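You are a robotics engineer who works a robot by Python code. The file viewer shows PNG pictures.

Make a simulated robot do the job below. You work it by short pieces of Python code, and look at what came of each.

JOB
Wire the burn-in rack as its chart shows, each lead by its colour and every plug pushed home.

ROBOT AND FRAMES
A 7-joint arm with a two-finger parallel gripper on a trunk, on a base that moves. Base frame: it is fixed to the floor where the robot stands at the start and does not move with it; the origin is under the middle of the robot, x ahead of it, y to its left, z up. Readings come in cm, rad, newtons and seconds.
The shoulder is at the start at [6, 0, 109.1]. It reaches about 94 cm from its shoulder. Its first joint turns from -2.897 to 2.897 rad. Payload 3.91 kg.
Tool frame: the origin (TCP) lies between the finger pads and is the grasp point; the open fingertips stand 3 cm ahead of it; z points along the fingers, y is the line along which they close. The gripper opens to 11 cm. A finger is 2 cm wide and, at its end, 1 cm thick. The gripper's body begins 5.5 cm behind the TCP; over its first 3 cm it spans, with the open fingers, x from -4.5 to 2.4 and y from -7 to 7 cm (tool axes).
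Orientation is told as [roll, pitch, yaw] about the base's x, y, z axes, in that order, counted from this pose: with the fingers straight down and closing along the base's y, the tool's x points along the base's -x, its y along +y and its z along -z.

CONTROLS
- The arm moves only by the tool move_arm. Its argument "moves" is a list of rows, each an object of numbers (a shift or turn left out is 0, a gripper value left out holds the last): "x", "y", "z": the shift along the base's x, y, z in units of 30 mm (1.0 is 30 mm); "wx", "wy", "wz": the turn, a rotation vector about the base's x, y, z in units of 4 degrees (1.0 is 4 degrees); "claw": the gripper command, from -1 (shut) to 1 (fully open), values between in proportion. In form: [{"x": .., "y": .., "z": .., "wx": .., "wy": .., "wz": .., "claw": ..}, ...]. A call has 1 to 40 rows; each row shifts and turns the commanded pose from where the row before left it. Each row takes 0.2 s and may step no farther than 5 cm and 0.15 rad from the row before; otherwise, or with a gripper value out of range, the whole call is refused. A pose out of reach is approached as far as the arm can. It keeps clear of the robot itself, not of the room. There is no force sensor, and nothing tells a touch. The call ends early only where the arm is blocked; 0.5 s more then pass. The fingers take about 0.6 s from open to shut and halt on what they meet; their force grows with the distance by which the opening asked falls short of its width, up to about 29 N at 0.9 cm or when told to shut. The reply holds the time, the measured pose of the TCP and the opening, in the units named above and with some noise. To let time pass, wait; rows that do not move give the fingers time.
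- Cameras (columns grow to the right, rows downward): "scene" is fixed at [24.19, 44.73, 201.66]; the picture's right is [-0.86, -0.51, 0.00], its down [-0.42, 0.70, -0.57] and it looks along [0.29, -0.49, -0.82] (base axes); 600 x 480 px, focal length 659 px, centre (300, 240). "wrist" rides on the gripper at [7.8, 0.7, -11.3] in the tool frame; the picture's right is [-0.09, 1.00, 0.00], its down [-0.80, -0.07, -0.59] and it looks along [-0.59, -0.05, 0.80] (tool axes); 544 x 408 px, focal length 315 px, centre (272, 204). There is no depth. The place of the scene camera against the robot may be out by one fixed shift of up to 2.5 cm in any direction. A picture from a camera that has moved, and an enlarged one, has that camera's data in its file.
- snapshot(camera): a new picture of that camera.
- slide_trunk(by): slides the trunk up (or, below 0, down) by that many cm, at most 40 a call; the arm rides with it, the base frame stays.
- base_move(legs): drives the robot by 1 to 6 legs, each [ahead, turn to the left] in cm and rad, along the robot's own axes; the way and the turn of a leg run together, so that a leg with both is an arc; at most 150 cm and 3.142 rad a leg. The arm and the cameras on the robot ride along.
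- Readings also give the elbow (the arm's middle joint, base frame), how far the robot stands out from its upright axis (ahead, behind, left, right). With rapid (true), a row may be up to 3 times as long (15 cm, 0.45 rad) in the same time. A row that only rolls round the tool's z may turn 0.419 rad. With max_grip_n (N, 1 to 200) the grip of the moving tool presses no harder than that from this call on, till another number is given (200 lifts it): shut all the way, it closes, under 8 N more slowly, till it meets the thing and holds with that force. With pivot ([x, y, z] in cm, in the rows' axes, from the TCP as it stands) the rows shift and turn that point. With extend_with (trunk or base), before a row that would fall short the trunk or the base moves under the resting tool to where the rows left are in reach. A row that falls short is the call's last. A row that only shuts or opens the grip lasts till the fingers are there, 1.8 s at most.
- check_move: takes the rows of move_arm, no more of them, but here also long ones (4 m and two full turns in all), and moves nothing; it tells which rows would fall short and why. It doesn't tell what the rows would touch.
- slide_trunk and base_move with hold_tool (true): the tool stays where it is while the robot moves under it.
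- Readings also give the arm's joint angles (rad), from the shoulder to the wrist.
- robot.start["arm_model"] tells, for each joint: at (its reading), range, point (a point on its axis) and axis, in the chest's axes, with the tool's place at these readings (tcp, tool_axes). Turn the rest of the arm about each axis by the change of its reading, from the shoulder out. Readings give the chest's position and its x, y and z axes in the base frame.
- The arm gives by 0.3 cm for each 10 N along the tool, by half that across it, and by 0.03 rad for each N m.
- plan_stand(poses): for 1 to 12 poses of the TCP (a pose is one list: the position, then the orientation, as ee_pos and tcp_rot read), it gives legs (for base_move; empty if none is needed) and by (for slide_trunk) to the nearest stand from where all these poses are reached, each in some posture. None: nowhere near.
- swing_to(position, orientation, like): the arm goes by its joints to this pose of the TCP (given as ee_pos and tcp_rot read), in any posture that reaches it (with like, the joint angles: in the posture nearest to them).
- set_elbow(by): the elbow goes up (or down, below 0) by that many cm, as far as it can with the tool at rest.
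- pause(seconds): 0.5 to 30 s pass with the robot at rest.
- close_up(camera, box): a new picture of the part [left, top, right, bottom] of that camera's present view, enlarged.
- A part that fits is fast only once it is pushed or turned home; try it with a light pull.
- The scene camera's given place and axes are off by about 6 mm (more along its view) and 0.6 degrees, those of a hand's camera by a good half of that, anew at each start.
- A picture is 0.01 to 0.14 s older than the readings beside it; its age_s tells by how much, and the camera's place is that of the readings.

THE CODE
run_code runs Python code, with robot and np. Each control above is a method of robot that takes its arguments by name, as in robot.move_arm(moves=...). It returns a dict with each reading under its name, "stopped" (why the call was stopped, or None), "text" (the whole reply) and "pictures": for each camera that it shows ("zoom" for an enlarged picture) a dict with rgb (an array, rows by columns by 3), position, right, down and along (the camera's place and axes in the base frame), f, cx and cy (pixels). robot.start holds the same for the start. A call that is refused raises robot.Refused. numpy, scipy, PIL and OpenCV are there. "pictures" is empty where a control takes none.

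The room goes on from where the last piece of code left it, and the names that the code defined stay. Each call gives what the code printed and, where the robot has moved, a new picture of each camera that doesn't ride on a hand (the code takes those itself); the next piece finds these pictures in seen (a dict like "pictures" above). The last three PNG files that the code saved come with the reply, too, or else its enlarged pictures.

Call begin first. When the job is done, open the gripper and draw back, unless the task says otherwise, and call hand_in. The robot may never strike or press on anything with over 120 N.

Request:
begin()

```text
The code runs in /workdir/runs/start0.
time_s: 0.0
ee_pos: [20.45, -27.18, 113.38]
tcp_rot: [0.001, -0.001, 0.0]
gripper_width: 10.99
joint angles: [0.126, -0.227, -0.834, 2.211, -0.19, 1.093, -0.859]
elbow: [-0.28, -1.82, 146.66]
trunk travel left (down, up): [-53.6, 7.4]
robot x, y, heading: [-0.03, 0.12, -0.005]
stands out: [26.1, 25.0, 25.8, 34.3]
chest position: [-0.04, 0.13, 109.0]
chest axes: [[1.0, 0.0, 0.0], [0.0, 1.0, 0.0], [0.0, 0.0, 1.0]]
at 0 s; pictures: scene
```

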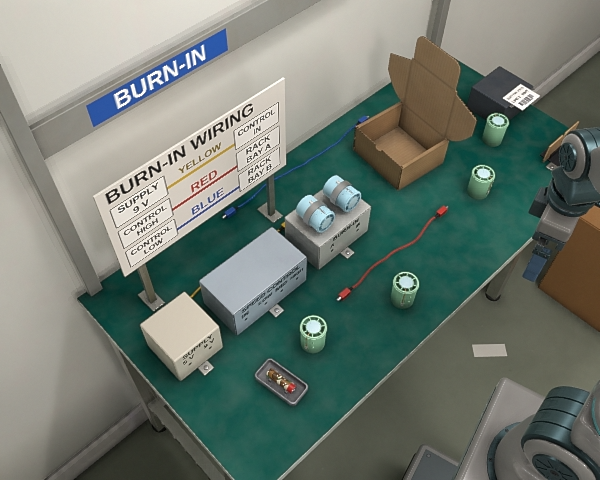

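```python
import numpy as np
from PIL import Image
print(robot.start.keys())
print(robot.start['arm_model'])
for k,v in robot.start['pictures'].items():
    print(k,{a:b for a,b in v.items() if a!='rgb'})
r=robot.close_up(camera='scene',box=[80,70,300,290]); Image.fromarray(r['pictures']['zoom']['rgb']).save('a.png')
print(r['text'])
r=robot.close_up(camera='scene',box=[130,220,330,400]); Image.fromarray(r['pictures']['zoom']['rgb']).save('b.png')
r=robot.close_up(camera='scene',box=[260,150,460,330]); Image.fromarray(r['pictures']['zoom']['rgb']).save('c.png')
```

```text
dict_keys(['stopped', 'text', 'time_s', 'ee_pos', 'tcp_rot', 'gripper_width', 'joint angles', 'elbow', 'trunk travel left (down, up)', 'robot x, y, heading', 'stands out', 'chest position', 'chest axes', 'pictures', 'arm_model'])
{'at': [0.12514, -0.22759, -0.83392, 2.21098, -0.18937, 1.0924, -0.858], 'range': [[-2.86234, 2.86234], [-1.46608, 2.05949], [-2.56563, 2.56563], [0.03491, 2.56563], [-2.86234, 2.86234], [-2.00713, 2.00713], [-3.00197, 3.00197]], 'point': [[6.0, 0.0, -15.99], [6.0, 0.0, 0.01], [3.45, 0.32, 11.11], [-0.4, -2.02, 37.6], [6.68, -11.3, 35.74], [20.5, -27.28, 24.78], [20.5, -27.28, 17.78]], 'axis': [[0.0, 0.0, -1.0], [0.1248, 0.9922, 0.0], [-0.2239, 0.0282, 0.9742], [0.7997, 0.5766, 0.1671], [0.5805, -0.6716, -0.4603], [0.7566, 0.6539, 0.0], [0.0, 0.0, -1.0]], 'slides': [False, False, False, False, False, False, False], 'tcp': [20.5, -27.28, 4.28], 'tool_axes': [[-1.0, 0.0, 0.0], [0.0, 1.0, 0.0], [0.0, 0.0, -1.0]]}
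scene {'position': array([ 24.19,  44.73, 201.66]), 'right': array([-0.8597, -0.5108,  0.    ]), 'down': array([-0.4184,  0.7043, -0.5735]), 'along': array([ 0.2929, -0.4931, -0.8192]), 'f': 659.4, 'cx': 300.0, 'cy': 240.0, 'age_s': 0.025}
wrist {'position': array([ 12.59, -26.37, 124.71]), 'right': array([ 8.750e-02,  9.961e-01, -5.000e-04]), 'down': array([ 0.8015, -0.0701,  0.5939]), 'along': array([ 0.5916, -0.0523, -0.8045]), 'f': 315.1, 'cx': 272.0, 'cy': 204.0, 'age_s': 0.048}
2.18 times; it has an f, cx and cy of its own
at 0 s; pictures: a.png, b.png, c.png
```

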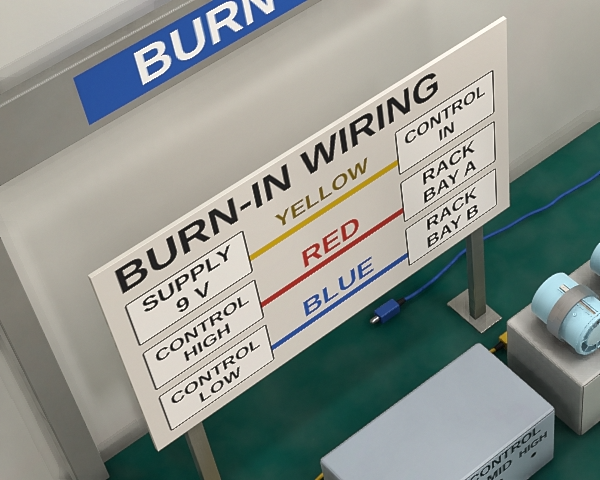

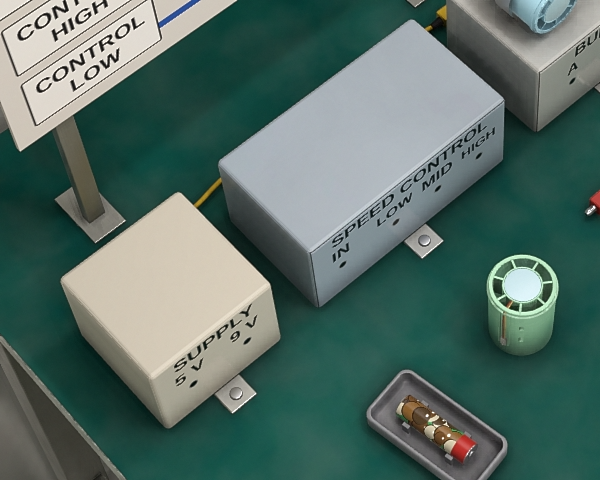

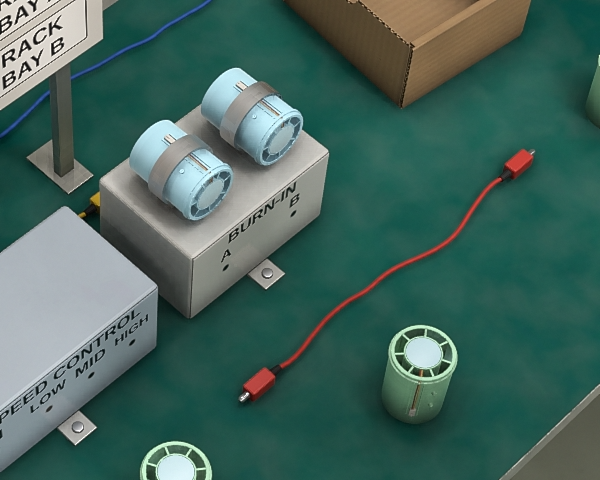

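```python
import cv2
from scipy.spatial.transform import Rotation as Rot
def ray(p,u,v):
    d=np.array(p['along'])+np.array(p['right'])*(u-p['cx'])/p['f']+np.array(p['down'])*(v-p['cy'])/p['f']
    return np.array(p['position'],float),d/np.linalg.norm(d)
def onz(p,u,v,z):
    o,d=ray(p,u,v); return o+d*(z-o[2])/d[2]
def proj(p,X):
    d=np.array(X,float)-p['position']; z=d@p['along']
    return np.array([p['cx']+p['f']*(d@p['right'])/z,p['cy']+p['f']*(d@p['down'])/z])
def tri(obs):
    A=np.zeros((3,3));b=np.zeros(3)
    for p,u,v in obs:
        o,d=ray(p,u,v);M=np.eye(3)-np.outer(d,d);A+=M;b+=M@o
    X=np.linalg.solve(A,b)
    return X,[np.round(proj(p,X)-[u,v],1) for p,u,v in obs]
def save(p,n,s=1):
    im=Image.fromarray(p['rgb'])
    if s!=1: im=im.resize((int(im.width*s),int(im.height*s)),Image.LANCZOS)
    im.save(n)
np.set_printoptions(precision=2,suppress=True)
S0=robot.start['pictures']['scene']
for z in (75,85,90):
  print(z)
  for n,(u,v) in dict(tl=(78,298),tr=(575,122),front=(400,370),redA=(343,294),redB=(442,210),blueA=(229,212),blueB=(363,120),sup=(183,380),rack=(322,269)).items():
    print(n,onz(S0,u,v,z))
w=robot.snapshot(camera='wrist')['pictures']['wrist'];save(w,'a.png',2)
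save(S0,'b.png',2)
```

```text
75
tl [103.64   6.98  75.  ]
tr [  25.82 -102.36   75.  ]
front [ 35.06 -13.92  75.  ]
redA [ 53.81 -23.81  75.  ]
redB [ 44.44 -56.7   75.  ]
blueA [ 88.45 -29.85  75.  ]
blueB [ 75.03 -74.    75.  ]
sup [72.19 10.68 75.  ]
rack [ 61.06 -27.14  75.  ]
85
tl [97.37  9.96 85.  ]
tr [ 25.69 -90.75  85.  ]
front [34.21 -9.29 85.  ]
redA [ 51.47 -18.4   85.  ]
redB [ 42.84 -48.69  85.  ]
blueA [ 83.37 -23.96  85.  ]
blueB [ 71.01 -64.63  85.  ]
sup [68.4  13.37 85.  ]
rack [ 58.15 -21.47  85.  ]
90
tl [94.23 11.45 90.  ]
tr [ 25.63 -84.94  90.  ]
front [33.78 -6.98 90.  ]
redA [ 50.3 -15.7  90. ]
redB [ 42.04 -44.69  90.  ]
blueA [ 80.84 -21.02  90.  ]
blueB [ 69.01 -59.94  90.  ]
sup [66.51 14.72 90.  ]
rack [ 56.69 -18.63  90.  ]
at 0 s; pictures: a.png, b.png
```

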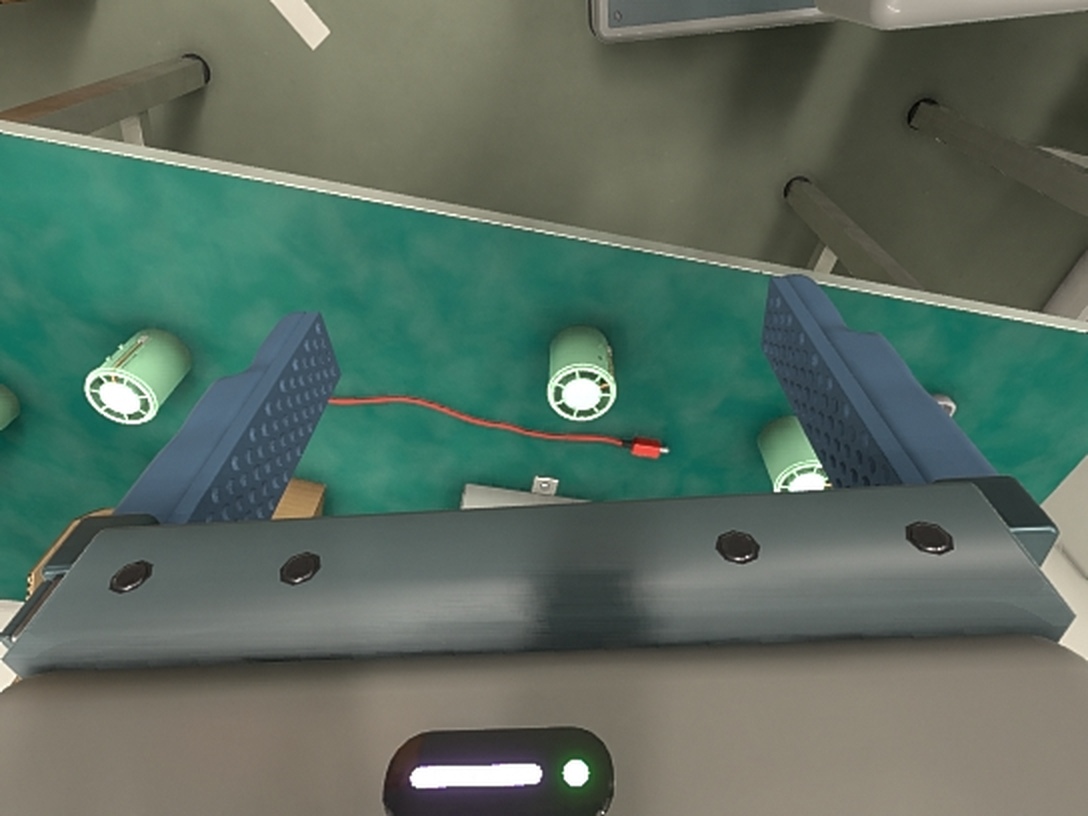

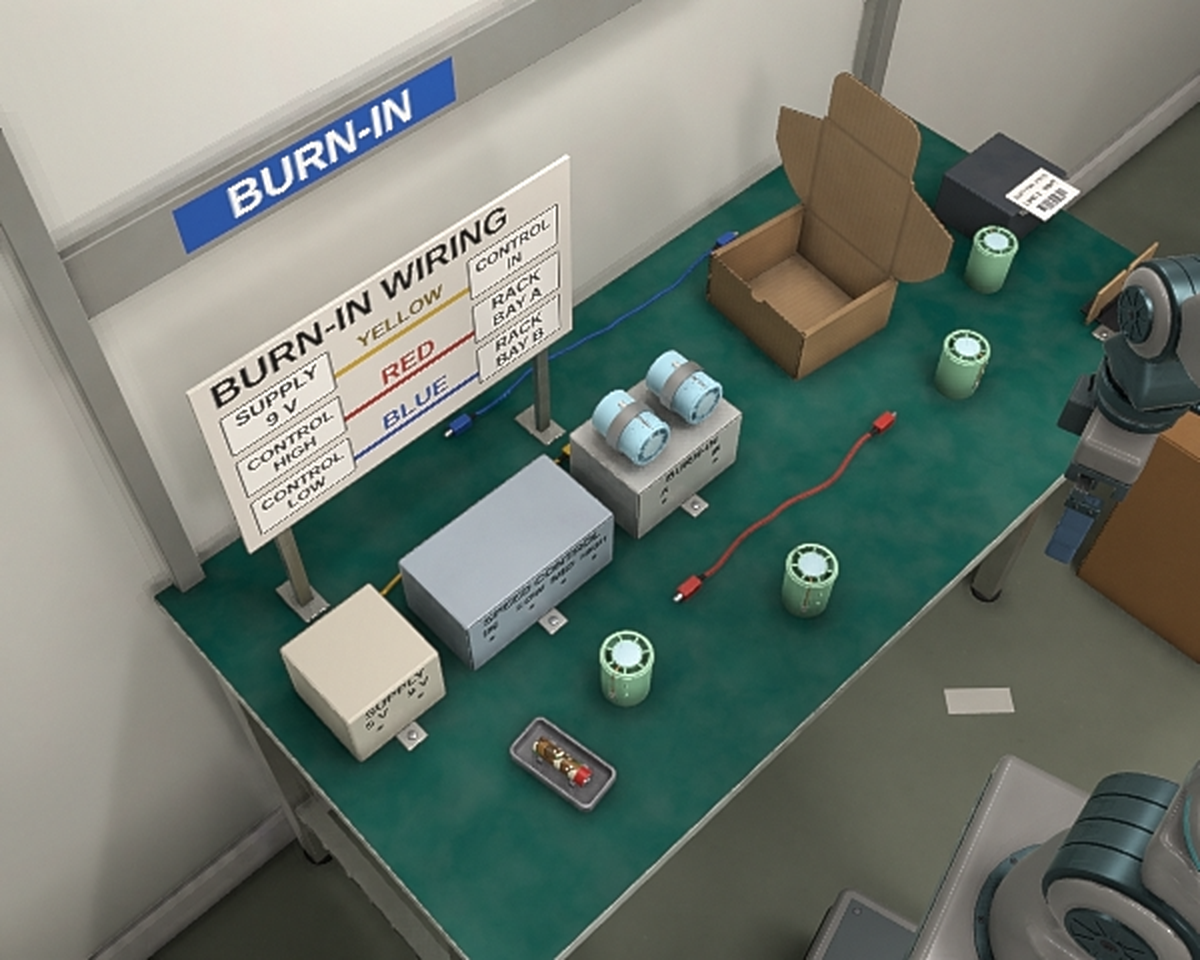

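```python
print(tri([(S0,344,293.5),(w,323,224)]))
print(tri([(S0,347.5,253),(w,272.5,242.5)]))
print(tri([(S0,406,282),(w,291,196)]))
print(tri([(S0,483.5,174),(w,60,198)]))
r=robot.close_up(camera='scene',box=[150,260,250,340]); Image.fromarray(r['pictures']['zoom']['rgb']).save('a.png')
r=robot.close_up(camera='scene',box=[210,170,310,250]); Image.fromarray(r['pictures']['zoom']['rgb']).save('b.png')
r=robot.close_up(camera='scene',box=[300,90,400,170]); Image.fromarray(r['pictures']['zoom']['rgb']).save('c.png')
```

```text
(array([ 51.92, -20.7 ,  79.82]), [array([1.1, 3.8]), array([-2.4,  3.8])])
(array([ 56.53, -30.65,  79.  ]), [array([0.5, 3.7]), array([-2.5,  3.4])])
(array([ 40.91, -26.41,  85.66]), [array([1.3, 4. ]), array([-3. ,  4.8])])
(array([ 38.86, -63.44,  83.86]), [array([-1.1,  2.8]), array([-4.6,  2.2])])
at 0 s; pictures: a.png, b.png, c.png
```

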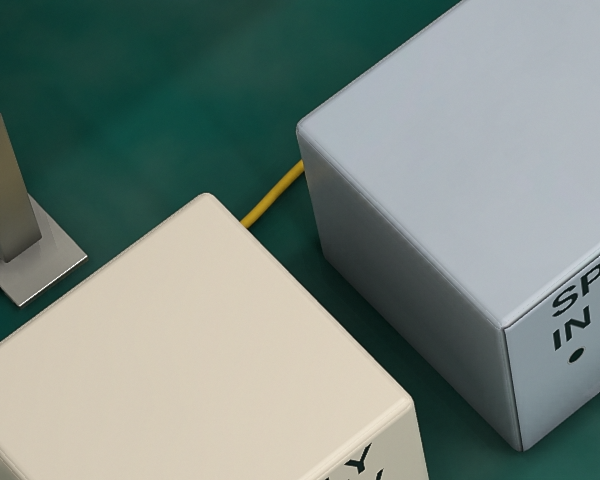

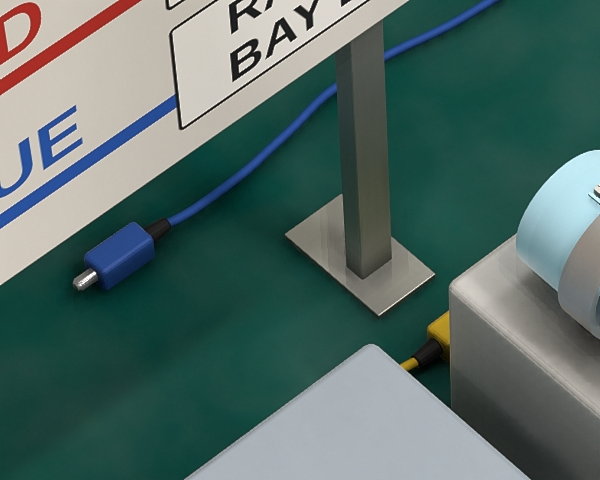

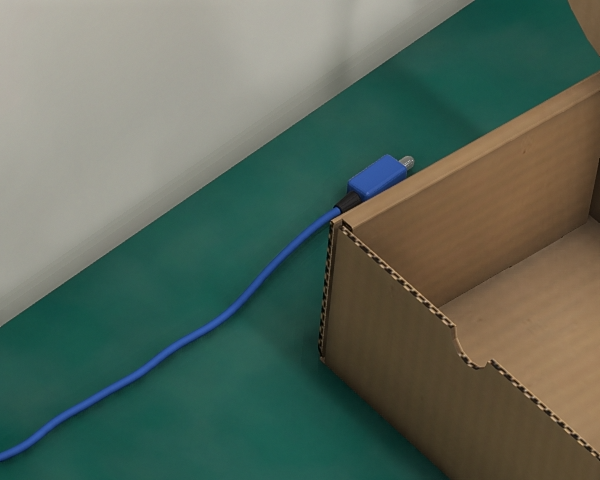

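```python
for n,(u,v) in dict(tl=(78,298),tr=(575,122),front=(400,370),front2=(280,478),front3=(530,240),back=(340,118),redA=(343,294),redB=(442,210),blueA=(229,212),blueB=(363,120),sup_fl=(181,380),sup_fr=(222,347),ctl_fl=(237,335),ctl_fr=(306,281),rack_fl=(319,268),rack_fr=(368,229),postR=(272,214),postL=(152,299),fan1=(313,342),fan2=(403,298),fan3=(479,189),tray=(281,382),box1=(399,190),box2=(356,152),box3=(443,161),yel=(283,226)).items():
    print(n,onz(S0,u,v,79))
R0=np.diag([-1.,1,-1])
def Rof(rpy): return Rot.from_euler('xyz',rpy).as_matrix()@R0
def rpyof(R): return Rot.from_matrix(R@R0.T).as_euler('xyz')
print(robot.check_move(moves=[{'x':5,'z':1}])['text'])
```

```text
tl [101.14   8.17  79.  ]
tr [ 25.77 -97.72  79.  ]
front [ 34.72 -12.07  79.  ]
front2 [44.27 18.03 79.  ]
front3 [ 23.15 -55.78  79.  ]
back [ 78.92 -67.83  79.  ]
redA [ 52.88 -21.65  79.  ]
redB [ 43.8 -53.5  79. ]
blueA [ 86.42 -27.49  79.  ]
blueB [ 73.42 -70.25  79.  ]
sup_fl [71.02 11.96 79.  ]
sup_fr [68.12  1.92 79.  ]
ctl_fl [67.  -1.9 79. ]
ctl_fr [ 61.36 -20.41  79.  ]
rack_fl [ 60.59 -24.76  79.  ]
rack_fr [ 56.19 -39.74  79.  ]
postR [ 77.45 -32.13  79.  ]
postL [87.37  0.28 79.  ]
fan1 [52.73 -8.53 79.  ]
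fan2 [ 41.37 -27.34  79.  ]
fan3 [ 38.74 -63.9   79.  ]
tray [53.8   2.22 79.  ]
box1 [ 55.11 -53.81  79.  ]
box2 [ 69.73 -59.4   79.  ]
box3 [ 49.78 -67.76  79.  ]
yel [ 73.43 -30.49  79.  ]
every row is in reach
at 0 s; pictures: scene
```

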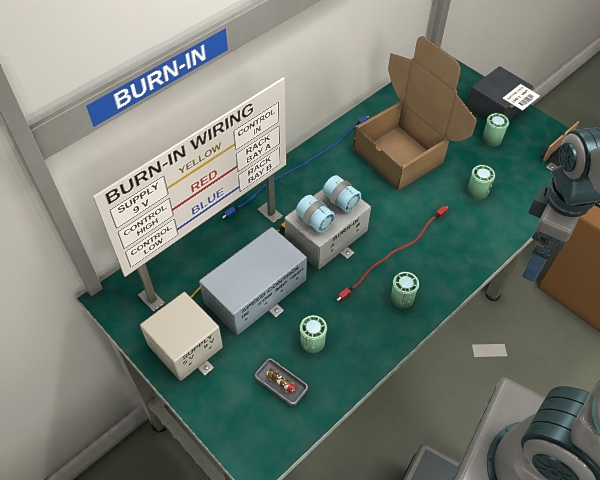

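```python
TH=np.radians(-16.5)
def Tm(): return Rot.from_euler('z',TH).as_matrix()
def W(u,v,z): return Tm()@np.array([u,v,z],float)
def T(X): return Tm().T@np.array(X,float)
def RT(tilt=0,yaw=0,lean=0):
    # tilt>0: fingers point toward tool -x (forward); yaw relative to table; lean about the tool's forward axis
    return Rot.from_euler('z',TH+np.radians(yaw)).as_matrix()@Rot.from_euler('x',np.radians(lean)).as_matrix()@Rot.from_euler('y',-np.radians(tilt)).as_matrix()@R0
st={'r':robot.start}
def upd(r):
    st['r']=r; return r
def cur():
    r=st['r']; return np.array(r['ee_pos'],float),Rof(r['tcp_rot'])
def rows_to(p0,Ra,p1,Rb,step=2.5,astep=0.09,claw=None):
    d=np.array(p1)-p0; rv=Rot.from_matrix(Rb@Ra.T).as_rotvec()
    n=int(max(1,np.ceil(np.linalg.norm(d)/step),np.ceil(np.linalg.norm(rv)/astep)))
    row=dict(zip(['x','y','z','wx','wy','wz'],[float(a) for a in list(d/n/3)+list(rv/n/np.radians(4))]))
    if claw is not None: row['claw']=claw
    return [dict(row) for _ in range(n)]
def show(r=None):
    r=r or st['r']
    print('t',r['time_s'],'T',T(r['ee_pos']),'rpy',np.degrees(np.array(r['tcp_rot'])-[0,0,TH]),'w',r['gripper_width'],'stop',r['stopped'],'q',r['joint angles'],'elb',T(r['elbow']))
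def go(p,R=None,step=2.5,astep=0.09,claw=None,quiet=False,**kw):
    p0,Ra=cur()
    if R is None: R=Ra
    rows=rows_to(p0,Ra,np.array(p,float),R,step,astep,claw)
    for i in range(0,len(rows),40):
        r=upd(robot.move_arm(moves=rows[i:i+40],**kw))
        if r['stopped']: print(r['text']);break
    if not quiet: show(r); print('  err',T(np.array(r['ee_pos'])-p), np.degrees(Rot.from_matrix(Rof(r['tcp_rot'])@R.T).as_rotvec()))
    return r
def snap(n=None,s=2,cam='wrist'):
    r=robot.snapshot(camera=cam);p=r['pictures'][cam]
    if n: 
        im=Image.fromarray(p['rgb'])
        im=im.resize((int(im.width*s),int(im.height*s)),Image.LANCZOS); im.save(n)
    return p
print(RT(20)[:,2])
r=go(W(48,-10,115),RT(0))
print(r['text'])
w1=snap('a.png')
r=go(W(52,12,112),RT(15))
w2=snap('b.png')
```

```text
[ 0.33 -0.1  -0.94]
t 2.5 T [ 47.97 -10.02 114.92] rpy [-0.23  0.11  0.11] w 10.99 stop None q [-0.005, 0.209, -0.649, 1.805, 0.134, 1.176, -0.4] elb [ 16.88   2.58 145.58]
  err [-0.03 -0.02 -0.08] [-0.19  0.17  0.11]
time_s: 2.5
ee_pos: [43.15, -23.23, 114.92]
tcp_rot: [-0.004, 0.002, -0.286]
gripper_width: 10.99
joint angles: [-0.005, 0.209, -0.649, 1.805, 0.134, 1.176, -0.4]
elbow: [16.92, -2.32, 145.58]
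joints allow a turn about the tool's z of: [4.363, -2.618]
trunk travel left (down, up): [-53.6, 7.4]
robot x, y, heading: [-0.03, 0.12, -0.005]
stands out: [48.7, 25.0, 25.8, 30.3]
chest position: [-0.07, 0.12, 109.0]
chest axes: [[1.0, 0.0, 0.0003], [0.0, 1.0, 0.0001], [-0.0003, -0.0001, 1.0]]
t 5.0 T [ 52.07  12.02 112.13] rpy [  0.06 -15.18  -0.17] w 10.99 stop None q [-0.367, 0.178, -0.456, 1.929, 0.035, 0.792, 0.197] elb [ 14.75   6.47 145.86]
  err [0.07 0.02 0.13] [ 0.   -0.19 -0.16]
at 5 s; pictures: scene, a.png, b.png
```

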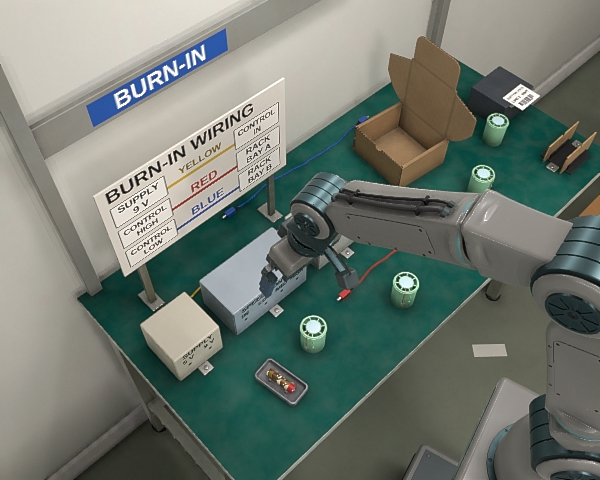

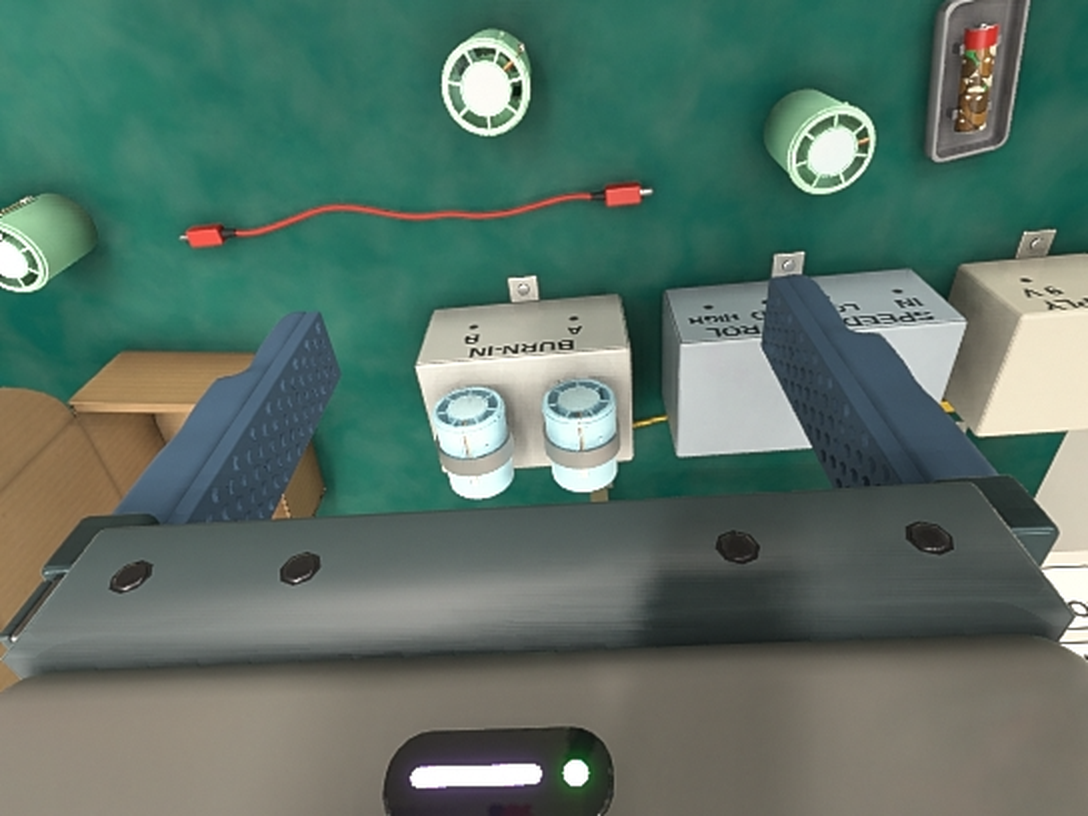

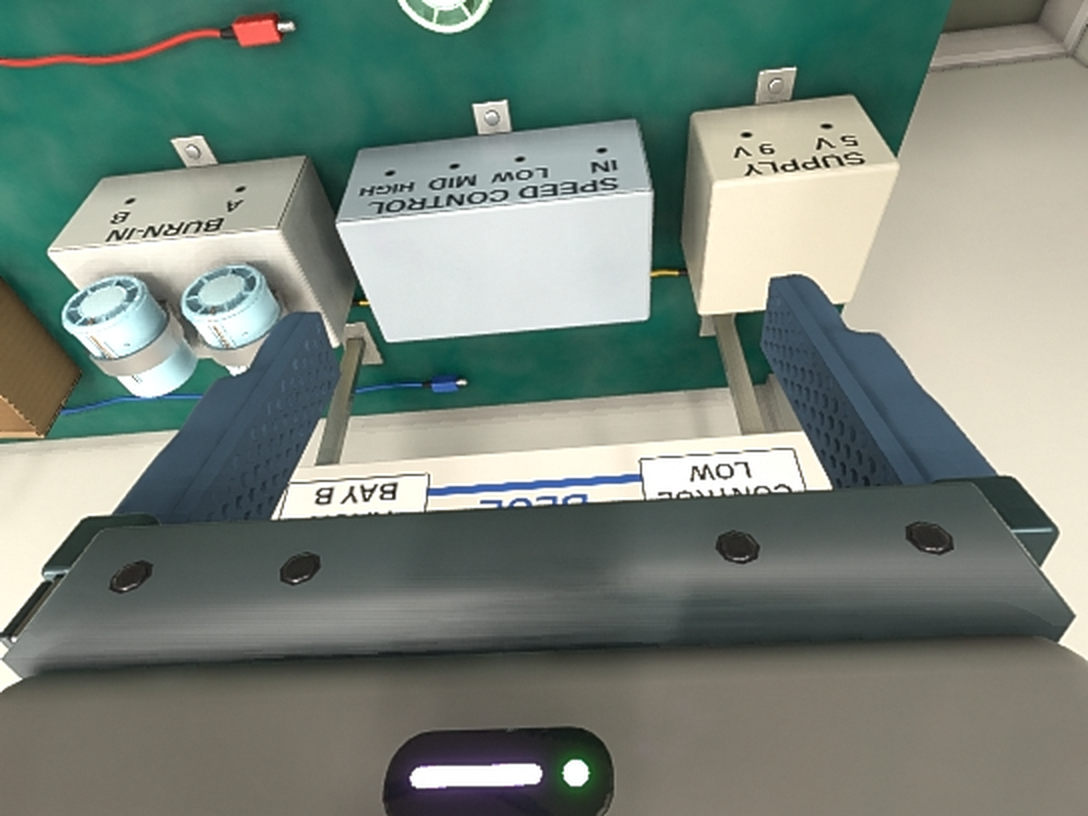

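```python
def t2(n,*obs,s=2):
    X,e=tri([(p,(u+.5)/s-.5,(v+.5)/s-.5) for p,u,v in obs]);print(n,T(X),[tuple(a) for a in np.round(e,1).tolist()]);return X
t2('A',(w1,574,319),(w2,240,189))
t2('B',(w1,474,327),(w2,130,201))
t2('HIGH',(w1,708,307),(w2,390,173))
t2('IN',(w1,897,291),(w2,601,150))
t2('9V',(w1,1026,280),(w2,746,134))
t2('tabR',(w1,524,289),(w2,194,151))
t2('tabC',(w1,788,265),(w2,491,117))
t2('tabS',(w1,1036,243),(w2,776,85))
t2('ctl top fr',(w1,678,343),(w2,336,222))
t2('ctl top br',(w1,677,456),(w2,386,341))
t2('ctl top fl',(w1,966,322),(w2,652,190))
t2('sup top fr',(w1,1020,318),(w2,714,182))
t2('sup top br',(w1,975,436),(w2,700,314))
t2('rack top fl',(w1,631,346),(w2,277,228))
t2('rack top fr',(w1,416,364),(w2,48,250))
t2('fanA front',(w1,580,399),(w2,222,291))
t2('fanB front',(w1,469,407),(w2,102,303))
t2('red plug',(w1,623,194),(w2,257,30))
t2('fan1',(w1,833,153),(S0,627,654))
for n,(u,v) in dict(chart_bl=(250,552),chart_br=(573,330),chart_tl=(187,392),chart_tr=(569,155)).items():
    o,d=ray(S0,u/2,v/2);o=T(o);d=T(d);print(n,o+d*(83-o[0])/d[0])
for n,(u,v) in dict(blueA=(444,384),wall1=(500,412),wall2=(100,434),yel=(665,273),yel2=(363,302),postR=(355,340),postL=(722,318)).items(): print(n,T(onz(w2,u/2,v/2,79)))
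```

```text
A [64.   -8.92 82.23] [(-0.0, -0.4), (0.2, 0.5)]
B [ 64.22 -16.93  81.97] [(-0.0, -0.2), (0.1, 0.3)]
HIGH [63.77  1.49 82.38] [(-0.0, -0.3), (0.1, 0.3)]
IN [63.34 15.48 82.86] [(-0.0, -0.4), (0.0, 0.5)]
9V [63.02 24.56 83.21] [(-0.1, -0.5), (0.0, 0.7)]
tabR [ 62.97 -12.87  78.38] [(0.0, -0.1), (0.1, 0.2)]
tabC [62.32  8.4  79.1 ] [(-0.0, -0.2), (0.0, 0.3)]
tabS [61.91 27.13 79.49] [(-0.0, -0.2), (-0.0, 0.3)]
ctl top fr [64.2  -1.53 86.73] [(-0.0, -0.2), (0.1, 0.3)]
ctl top br [74.61 -1.28 87.13] [(-0.1, -0.6), (0.2, 0.6)]
ctl top fl [63.58 18.15 87.55] [(-0.1, -0.9), (0.1, 1.1)]
sup top fr [63.59 21.85 87.42] [(-0.2, -1.3), (0.1, 1.6)]
sup top br [74.29 22.15 87.35] [(-0.2, -0.7), (0.1, 0.7)]
rack top fl [63.77 -5.01 87.41] [(-0.0, -0.1), (0.0, 0.2)]
rack top fr [ 64.57 -20.97  86.36] [(-0.0, -0.4), (0.2, 0.4)]
fanA front [66.16 -8.91 90.09] [(-0.0, -0.4), (0.1, 0.4)]
fanB front [ 66.26 -16.86  90.05] [(0.0, -0.1), (0.1, 0.1)]
red plug [55.55 -4.68 79.27] [(0.0, 0.0), (-0.0, 0.0)]
fan1 [52.13  7.28 86.87] [(0.1, 3.8), (1.6, 1.6)]
chart_bl [83.   28.78 93.15]
chart_br [ 83.   -13.34  93.01]
chart_tl [ 83.    28.57 117.61]
chart_tr [ 83.   -13.39 117.64]
blueA [89.2  -0.55 79.  ]
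wall1 [94.46  4.43 79.  ]
wall2 [ 93.02 -39.52  79.  ]
yel [77.2  21.02 79.  ]
yel2 [77.54 -5.22 79.  ]
postR [82.03 -7.41 79.  ]
postL [83.07 26.59 79.  ]
at 5 s; pictures: none, as the robot has not moved
```

```python
for z in (80,88,93):
    print(z,onz(S0,503,378,z),onz(S0,457,478,z))
for z in (25,30,40): print(z,onz(S0,423,446,z),onz(S0,403,478,z))
print('legs',T(onz(S0,493,297,0)),T(onz(S0,158,428,0)), T(onz(w,103,35,0)),T(onz(w,460,57,0)),T(onz(w,397,93,0)))
print('edge',T(onz(w,0,65,79)),T(onz(w,380,136,79)),T(onz(w,540,163,79)))
r=robot.close_up(camera='scene',box=[360,290,600,480]); Image.fromarray(r['pictures']['zoom']['rgb']).save('a.png')
```

```text
80 [ 16.51 -20.42  80.  ] [16.74  1.99 80.  ]
88 [ 17.01 -16.14  88.  ] [17.23  4.8  88.  ]
93 [ 17.33 -13.46  93.  ] [17.54  6.56 93.  ]
25 [ 24.51 -20.45  25.  ] [ 25.5  -10.13  25.  ]
30 [ 24.5  -18.61  30.  ] [25.46 -8.58 30.  ]
40 [ 24.49 -14.92  40.  ] [25.39 -5.47 40.  ]
legs [ 49.98 -79.37   0.  ] [91.7 34.8  0. ] [ 49.1  -76.55   0.  ] [30.58 50.65 -0.  ] [47.29 33.65  0.  ]
edge [ 36.97 -55.96  79.  ] [36.4  -1.17 79.  ] [35.64 26.5  79.  ]
at 5 s; pictures: a.png
```

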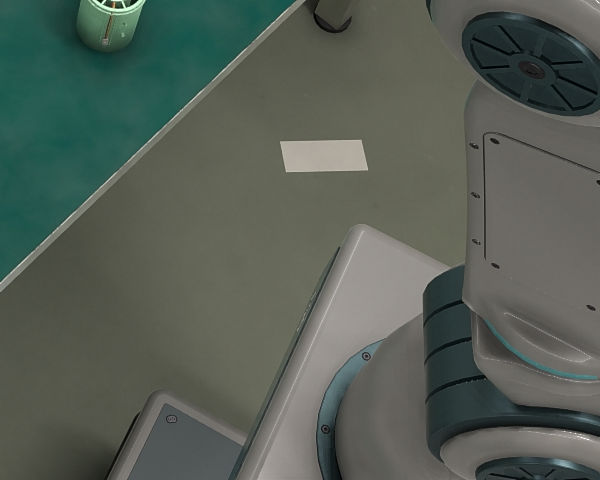

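```python
r=go(W(45,10,112),RT(0))
r=upd(robot.base_move(legs=[[0,float(TH+0.005)],[11,0]]))
print(r['text']);show()
```

```text
t 6.2 T [ 44.94   9.86 111.8 ] rpy [ 0.17  0.17 -0.17] w 10.99 stop None q [-0.335, 0.117, -0.45, 1.981, 0.063, 1.058, 0.145] elb [ 13.16   4.65 146.5 ]
  err [-0.06 -0.14 -0.2 ] [ 0.21  0.12 -0.17]
time_s: 8.5
ee_pos: [54.0, -18.9, 111.91]
tcp_rot: [0.005, 0.006, -0.574]
gripper_width: 10.99
joint angles: [-0.335, 0.119, -0.45, 1.981, 0.065, 1.059, 0.145]
elbow: [24.17, -6.13, 146.08]
trunk travel left (down, up): [-53.6, 7.4]
robot x, y, heading: [10.25, -3.19, -0.286]
stands out: [50.8, 25.8, 25.8, 25.8]
chest position: [10.61, -3.27, 109.09]
chest axes: [[0.9603, -0.2791, -0.0004], [0.2791, 0.9603, -0.0001], [0.0004, 0.0, 1.0]]
t 8.5 T [ 57.14  -2.78 111.91] rpy [  0.29   0.34 -16.39] w 10.99 stop None q [-0.335, 0.119, -0.45, 1.981, 0.065, 1.059, 0.145] elb [ 24.92   0.99 146.08]
at 9 s; pictures: scene
```

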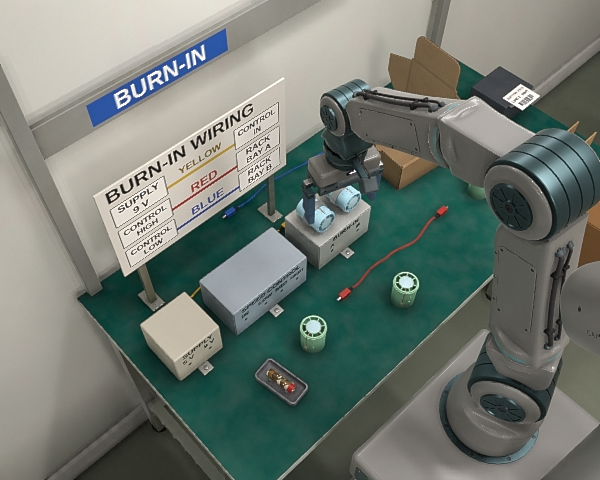

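```python
r=go(W(60,0,112),RT(0))
r=go(W(62,5,110),RT(0,90))
r=go(W(70,8,108),RT(0,90))
w3=snap('a.png')
r=go(W(70,-14,108),RT(0,90))
w4=snap('b.png')
```

```text
t 9.7 T [ 59.74  -0.15 111.9 ] rpy [-0.23  0.   -0.12] w 10.99 stop None q [-0.337, 0.183, -0.393, 1.897, 0.075, 1.075, -0.079] elb [ 27.3    2.21 145.53]
  err [-0.26 -0.15 -0.1 ] [-0.22  0.07 -0.12]
t 13.8 T [ 62.1    5.03 109.96] rpy [ 0.17  0.23 90.07] w 10.99 stop None q [-0.211, 0.258, -0.126, 1.845, 0.033, 1.045, -1.494] elb [ 30.24   2.74 144.92]
  err [ 0.1   0.03 -0.04] [-0.17  0.23  0.07]
t 15.0 T [ 69.87   7.78 108.03] rpy [-0.06 -0.17 90.01] w 10.99 stop None q [-0.243, 0.473, -0.141, 1.576, 0.075, 1.096, -1.484] elb [ 37.39   4.93 141.3 ]
  err [-0.13 -0.22  0.03] [ 0.15 -0.1   0.01]
t 17.2 T [ 70.03 -13.83 107.98] rpy [-0.17 -0.17 90.01] w 10.99 stop None q [0.14, 0.51, -0.175, 1.52, 0.099, 1.121, -1.902] elb [ 38.62  -3.42 140.08]
  err [ 0.03  0.17 -0.02] [ 0.12 -0.21  0.01]
at 17 s; pictures: scene, a.png, b.png
```

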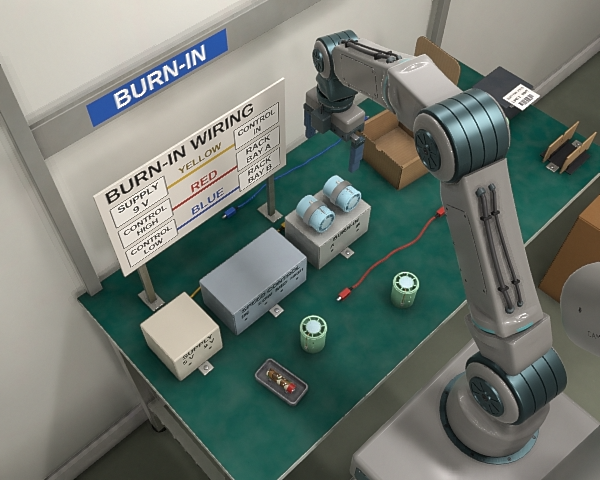

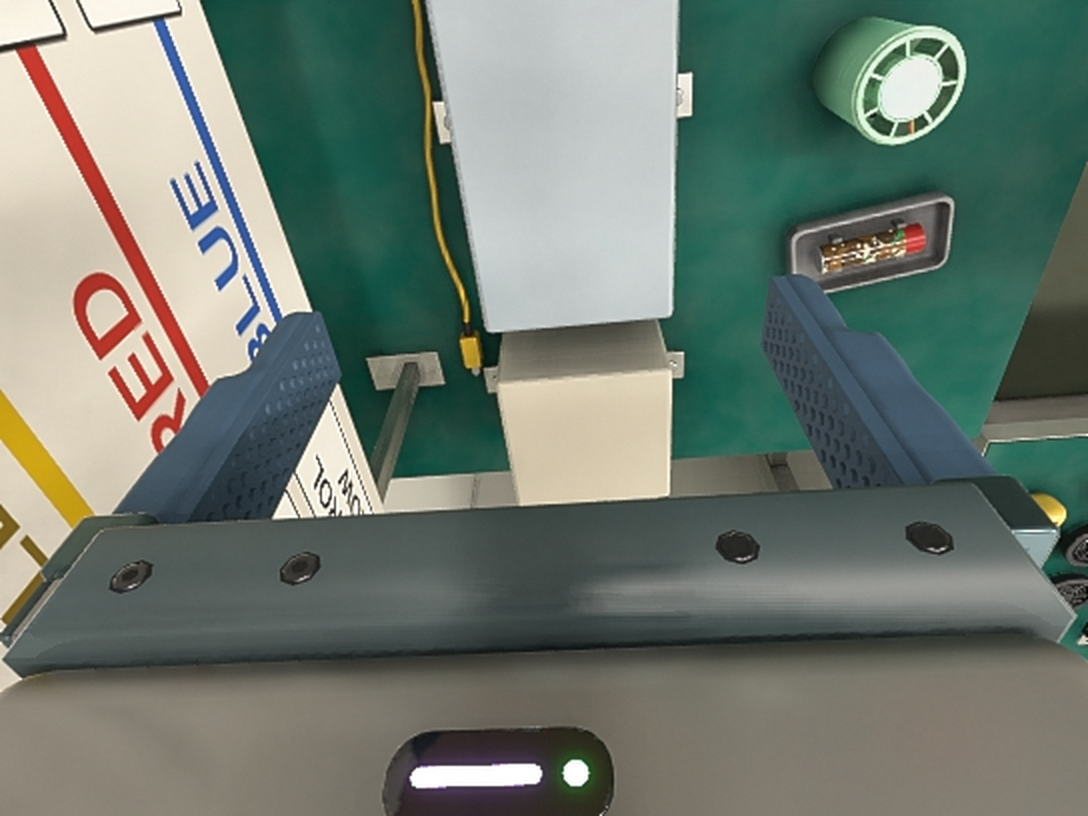

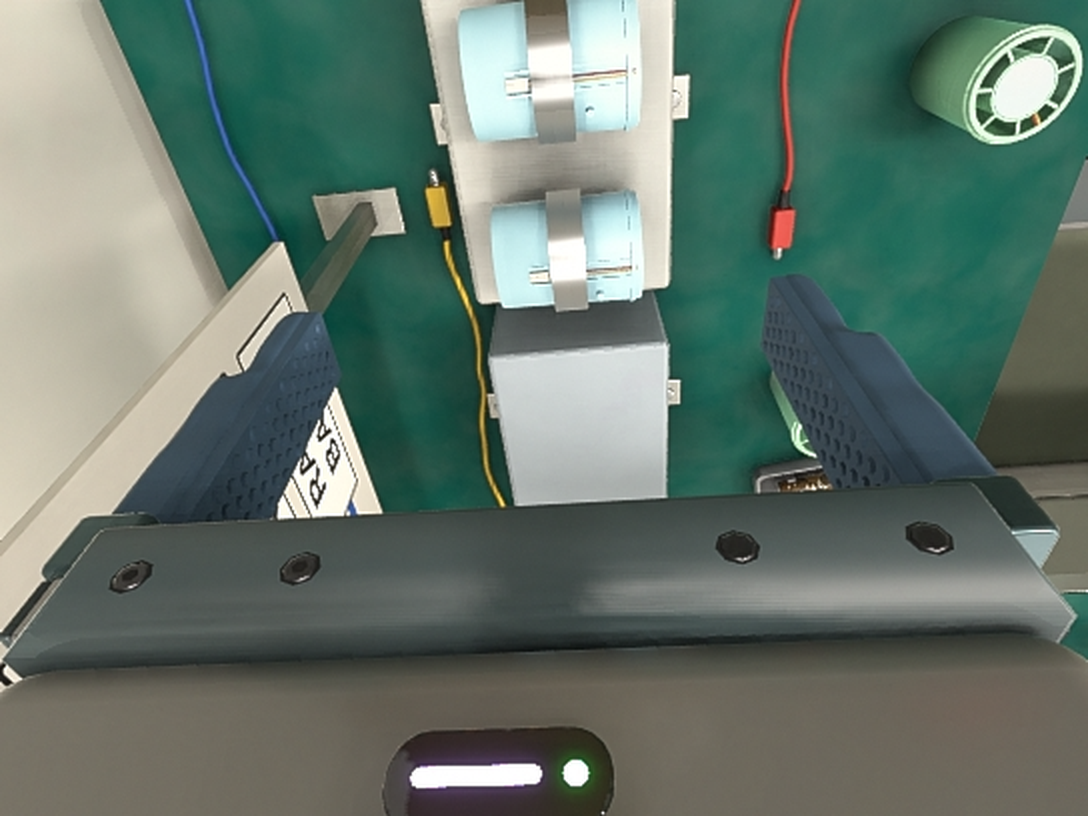

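```python
import time
t0=time.time()
for i in range(6):
    r=robot.snapshot(camera='wrist');p=r['pictures']['wrist']
    print(r.get('time_s'),r.get('ee_pos'),r.get('tcp_rot'),p['position'],np.round(p['along'],4).tolist())
print(time.time()-t0, r.keys(), r['text'])
for i in range(4):
    r=robot.pause(seconds=0.5);print(r['ee_pos'],r['tcp_rot'],r['joint angles'])
r=robot.close_up(camera='wrist',box=[180,60,280,135]);p=r['pictures']['zoom'];save(p,'a.png');print({a:b for a,b in p.items() if a!='rgb'},p['rgb'].shape)
r=robot.close_up(camera='wrist',box=[350,80,440,148]);p=r['pictures']['zoom'];save(p,'b.png')
```

```text
None None None [ 60.44 -40.44 119.38] [0.2192, 0.5562, -0.8016]
None None None [ 60.44 -40.44 119.38] [0.2192, 0.5562, -0.8016]
None None None [ 60.44 -40.44 119.38] [0.2192, 0.5562, -0.8016]
None None None [ 60.44 -40.44 119.38] [0.2192, 0.5562, -0.8016]
None None None [ 60.44 -40.44 119.38] [0.2192, 0.5562, -0.8016]
None None None [ 60.44 -40.44 119.38] [0.2192, 0.5562, -0.8016]
2.915865182876587 dict_keys(['stopped', 'text', 'taken', 'pictures']) taken
[63.36, -33.08, 108.02] [-0.003, -0.003, 1.283] [0.14, 0.51, -0.175, 1.522, 0.098, 1.119, -1.902]
[63.36, -33.07, 108.03] [-0.003, -0.003, 1.283] [0.14, 0.51, -0.175, 1.522, 0.098, 1.119, -1.902]
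[63.36, -33.07, 108.03] [-0.003, -0.003, 1.283] [0.14, 0.51, -0.175, 1.522, 0.098, 1.119, -1.902]
[63.36, -33.07, 108.03] [-0.003, -0.003, 1.283] [0.14, 0.51, -0.175, 1.522, 0.098, 1.119, -1.902]
{'position': array([ 60.4 , -40.48, 119.34]), 'right': array([-0.93,  0.37, -0.  ]), 'down': array([0.29, 0.75, 0.6 ]), 'along': array([ 0.22,  0.56, -0.8 ]), 'f': 1714.2, 'cx': 500.5, 'cy': 783.4, 'age_s': 0.055} (408, 544, 3)
at 19 s; pictures: scene, a.png, b.png
```

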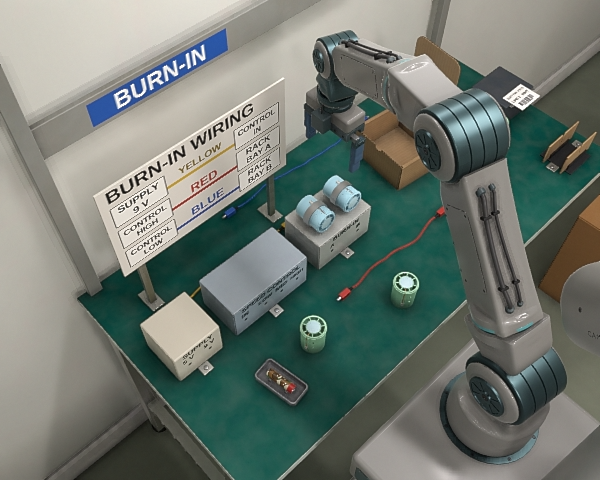

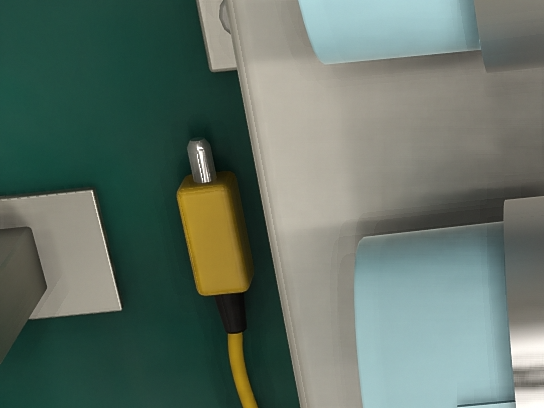

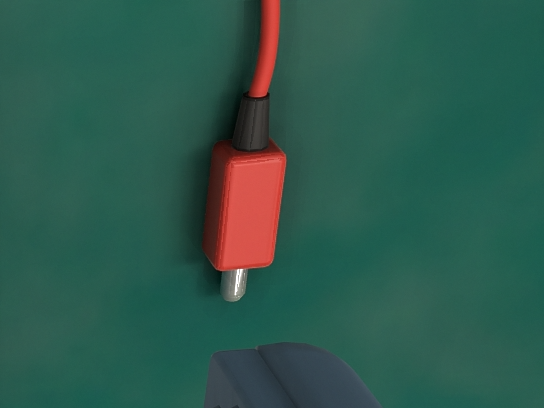

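```python
SOCK={'B':W(64.1,-16.9,82.4),'A':W(64,-8.9,82.4),'HIGH':W(63.8,1.5,82.5),'MID':W(63.7,6.2,82.6),'LOW':W(63.6,10.8,82.6),'IN':W(63.5,15.5,82.7),'9V':W(63.4,24.6,82.8),'5V':W(63.4,29.6,82.8)}
def zoom(u,v,wd=90,cam='wrist'):
    Wd,Hd=(544,408) if cam=='wrist' else (600,480)
    h=wd*Hd/Wd
    l=int(round(np.clip(u-wd/2,0,Wd-wd)));t=int(round(np.clip(v-h/2,0,Hd-h)))
    return robot.close_up(camera=cam,box=[l,t,l+int(wd),t+int(round(h))])['pictures']['zoom']
def blobs(p,near,rad):
    g=cv2.GaussianBlur(cv2.cvtColor(p['rgb'],cv2.COLOR_RGB2GRAY),(0,0),0.8).astype(float)
    x,y=int(near[0]),int(near[1]);R=int(rad)
    sub=g[max(0,y-R):y+R,max(0,x-R):x+R]
    if sub.size==0: return []
    th=(np.percentile(sub,60)+sub.min())/2
    m=(g<th).astype(np.uint8)
    cs,_=cv2.findContours(m,cv2.RETR_LIST,cv2.CHAIN_APPROX_NONE);out=[]
    for c in cs:
        if len(c)<20: continue
        (cx,cy),(a,b),an=cv2.fitEllipse(c);A=cv2.contourArea(c)
        if np.hypot(cx-near[0],cy-near[1])>rad: continue
        mm=np.zeros_like(m);cv2.drawContours(mm,[c],-1,1,-1)
        if abs(A/(np.pi*a*b/4)-1)<0.06 and m[mm>0].mean()>0.97 and cv2.contourArea(cv2.convexHull(c))<1.1*A and min(a,b)/max(a,b)>0.25:
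            out.append((cx,cy,max(a,b),min(a,b)))
    return sorted(out,key=lambda o:np.hypot(o[0]-near[0],o[1]-near[1]))
OBS=[];VIEWS=[]
def visible(u,v):
    if not(12<u<532 and 10<v<240): return False
    if v>125 and (u<180 or u>370): return False
    return True
def collect():
    r=upd(robot.pause(seconds=0.5));p=snap();vi=len(VIEWS);VIEWS.append((np.array(r['ee_pos']),Rof(r['tcp_rot']),p));got=[]
    for n,X in SOCK.items():
        u,v=proj(p,X)
        if not visible(u,v): continue
        z=zoom(u,v,92);pr=proj(z,X);dist=np.linalg.norm(X-z['position'])
        bs=[b for b in blobs(z,pr,1.3/dist*z['f']) if 0.35<b[2]/z['f']*((X-z['position'])@z['along'])<0.95]
        if bs:
            b=bs[0];OBS.append((vi,n,(b[0]+.5-z['cx'])/z['f'],(b[1]+.5-z['cy'])/z['f']));got.append((n,round(b[2]/z['f']*((X-z['position'])@z['along']),2)))
    print(vi,got);return z
r=go(W(60,-5,108),RT(0,45),quiet=True)
r=go(W(55,-2,102),RT(10,0))
z=collect();save(z,'a.png');save(VIEWS[-1][2],'b.png',2)
```

```text
t 23.7 T [ 54.97  -2.06 102.19] rpy [ 0.06 -9.63 -0.46] w 10.99 stop None q [-0.272, 0.14, -0.361, 2.292, 0.12, 0.555, -0.168] elb [ 26.07   0.99 145.95]
  err [-0.03 -0.06  0.19] [ 0.16  0.34 -0.45]
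0 [('A', np.float64(0.64)), ('HIGH', np.float64(0.63)), ('MID', np.float64(0.64)), ('LOW', np.float64(0.67)), ('IN', np.float64(0.7))]
at 24 s; pictures: scene, a.png, b.png
```

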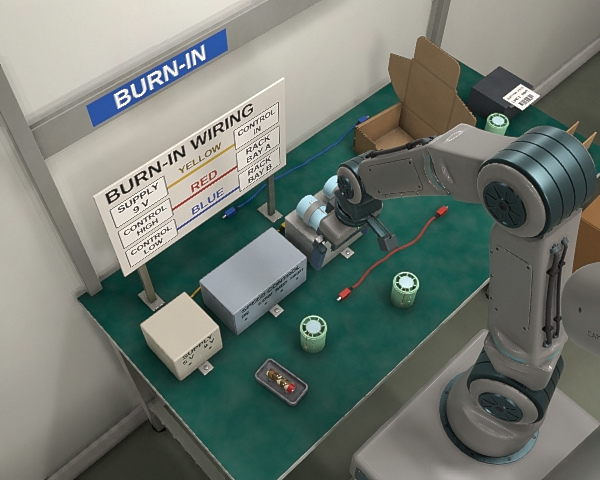

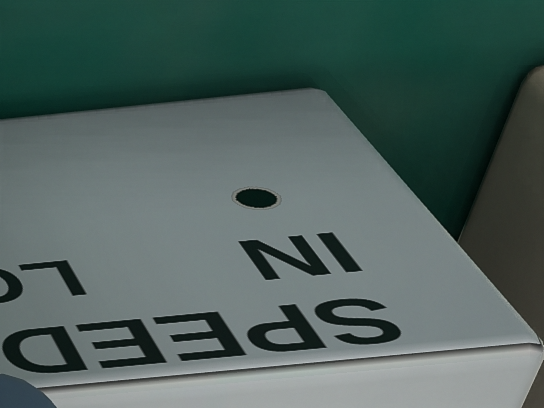

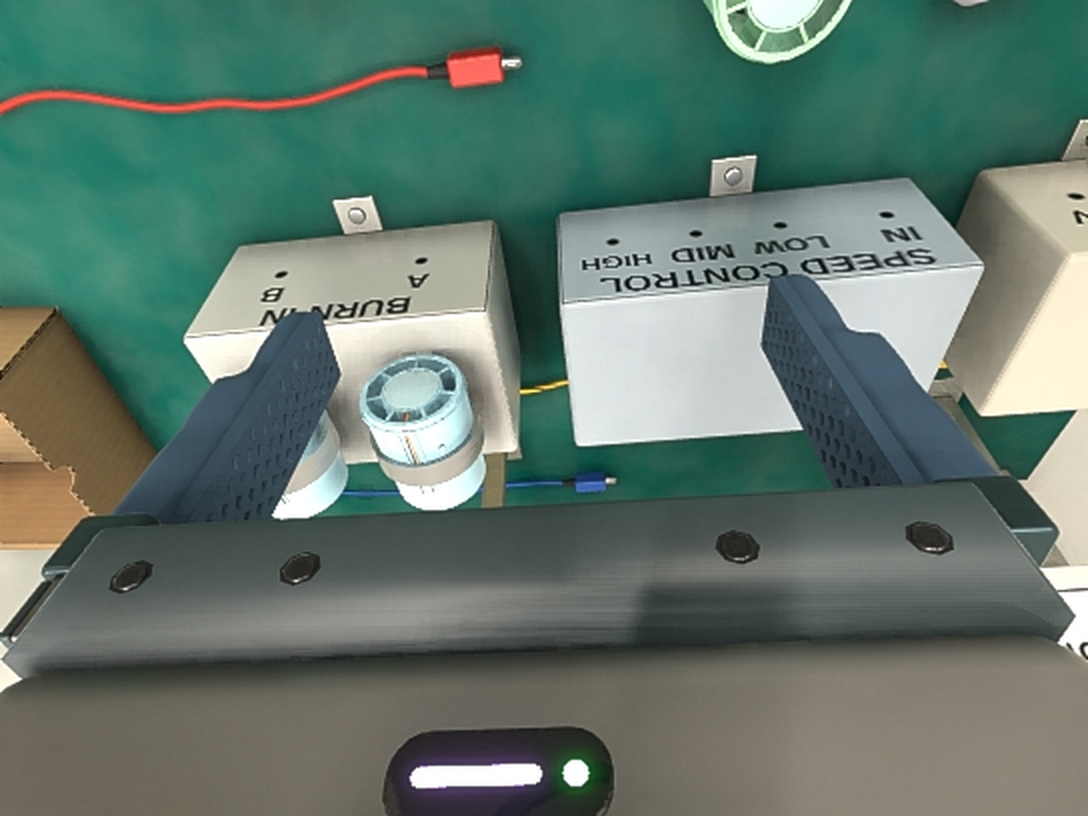

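```python
poses=[((56,-13,95),(20,0,0)),((56,3,95),(25,0,0)),((57,13,94),(25,0,0)),((57,25,93),(25,0,0)),((58,22,100),(10,-45,0)),((58,10,100),(0,-60,0)),((58,-3,102),(15,-40,0)),((58,-14,102),(15,40,0)),((57,0,100),(5,60,0)),((57,14,98),(20,40,0)),((56,8,106),(5,0,15)),((56,5,106),(5,0,-15)),((58,8,98),(40,0,0))]
for P,A in poses:
    r=go(W(*P),RT(*A),quiet=True)
    if r['stopped']: break
    collect()
show()
```

```text
1 [('B', np.float64(0.64)), ('A', np.float64(0.65)), ('HIGH', np.float64(0.7)), ('MID', np.float64(0.73))]
2 [('A', np.float64(0.66)), ('HIGH', np.float64(0.64)), ('MID', np.float64(0.64)), ('LOW', np.float64(0.66)), ('IN', np.float64(0.68))]
3 [('HIGH', np.float64(0.65)), ('MID', np.float64(0.64)), ('LOW', np.float64(0.63)), ('IN', np.float64(0.64)), ('9V', np.float64(0.69)), ('5V', np.float64(0.73))]
4 [('9V', np.float64(0.65)), ('5V', np.float64(0.66))]
5 [('HIGH', np.float64(0.6)), ('MID', np.float64(0.61)), ('LOW', np.float64(0.6)), ('IN', np.float64(0.63)), ('9V', np.float64(0.71)), ('5V', np.float64(0.78))]
6 []
7 [('B', np.float64(0.63)), ('A', np.float64(0.65)), ('HIGH', np.float64(0.72))]
8 [('B', np.float64(0.71)), ('A', np.float64(0.66)), ('HIGH', np.float64(0.62))]
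9 [('A', np.float64(0.8)), ('HIGH', np.float64(0.66)), ('MID', np.float64(0.63)), ('LOW', np.float64(0.63)), ('IN', np.float64(0.63))]
10 [('MID', np.float64(0.78)), ('LOW', np.float64(0.72)), ('IN', np.float64(0.67)), ('9V', np.float64(0.64)), ('5V', np.float64(0.63))]
11 [('MID', np.float64(0.63)), ('LOW', np.float64(0.63)), ('IN', np.float64(0.62)), ('9V', np.float64(0.65)), ('5V', np.float64(0.68))]
12 [('B', np.float64(0.64)), ('A', np.float64(0.64)), ('HIGH', np.float64(0.62)), ('MID', np.float64(0.63)), ('LOW', np.float64(0.65)), ('IN', np.float64(0.69)), ('9V', np.float64(0.78))]
13 [('A', np.float64(0.65)), ('HIGH', np.float64(0.64)), ('MID', np.float64(0.64))]
t 55.5 T [58.15  7.89 97.84] rpy [ -0.46 -40.16   0.17] w 10.99 stop None q [0.927, 1.225, 1.604, 2.532, 1.086, -1.388, -1.391] elb [ 41.7  -26.09 122.02]
at 55 s; pictures: scene, 144_zoom.png, 145_zoom.png, 146_zoom.png
```

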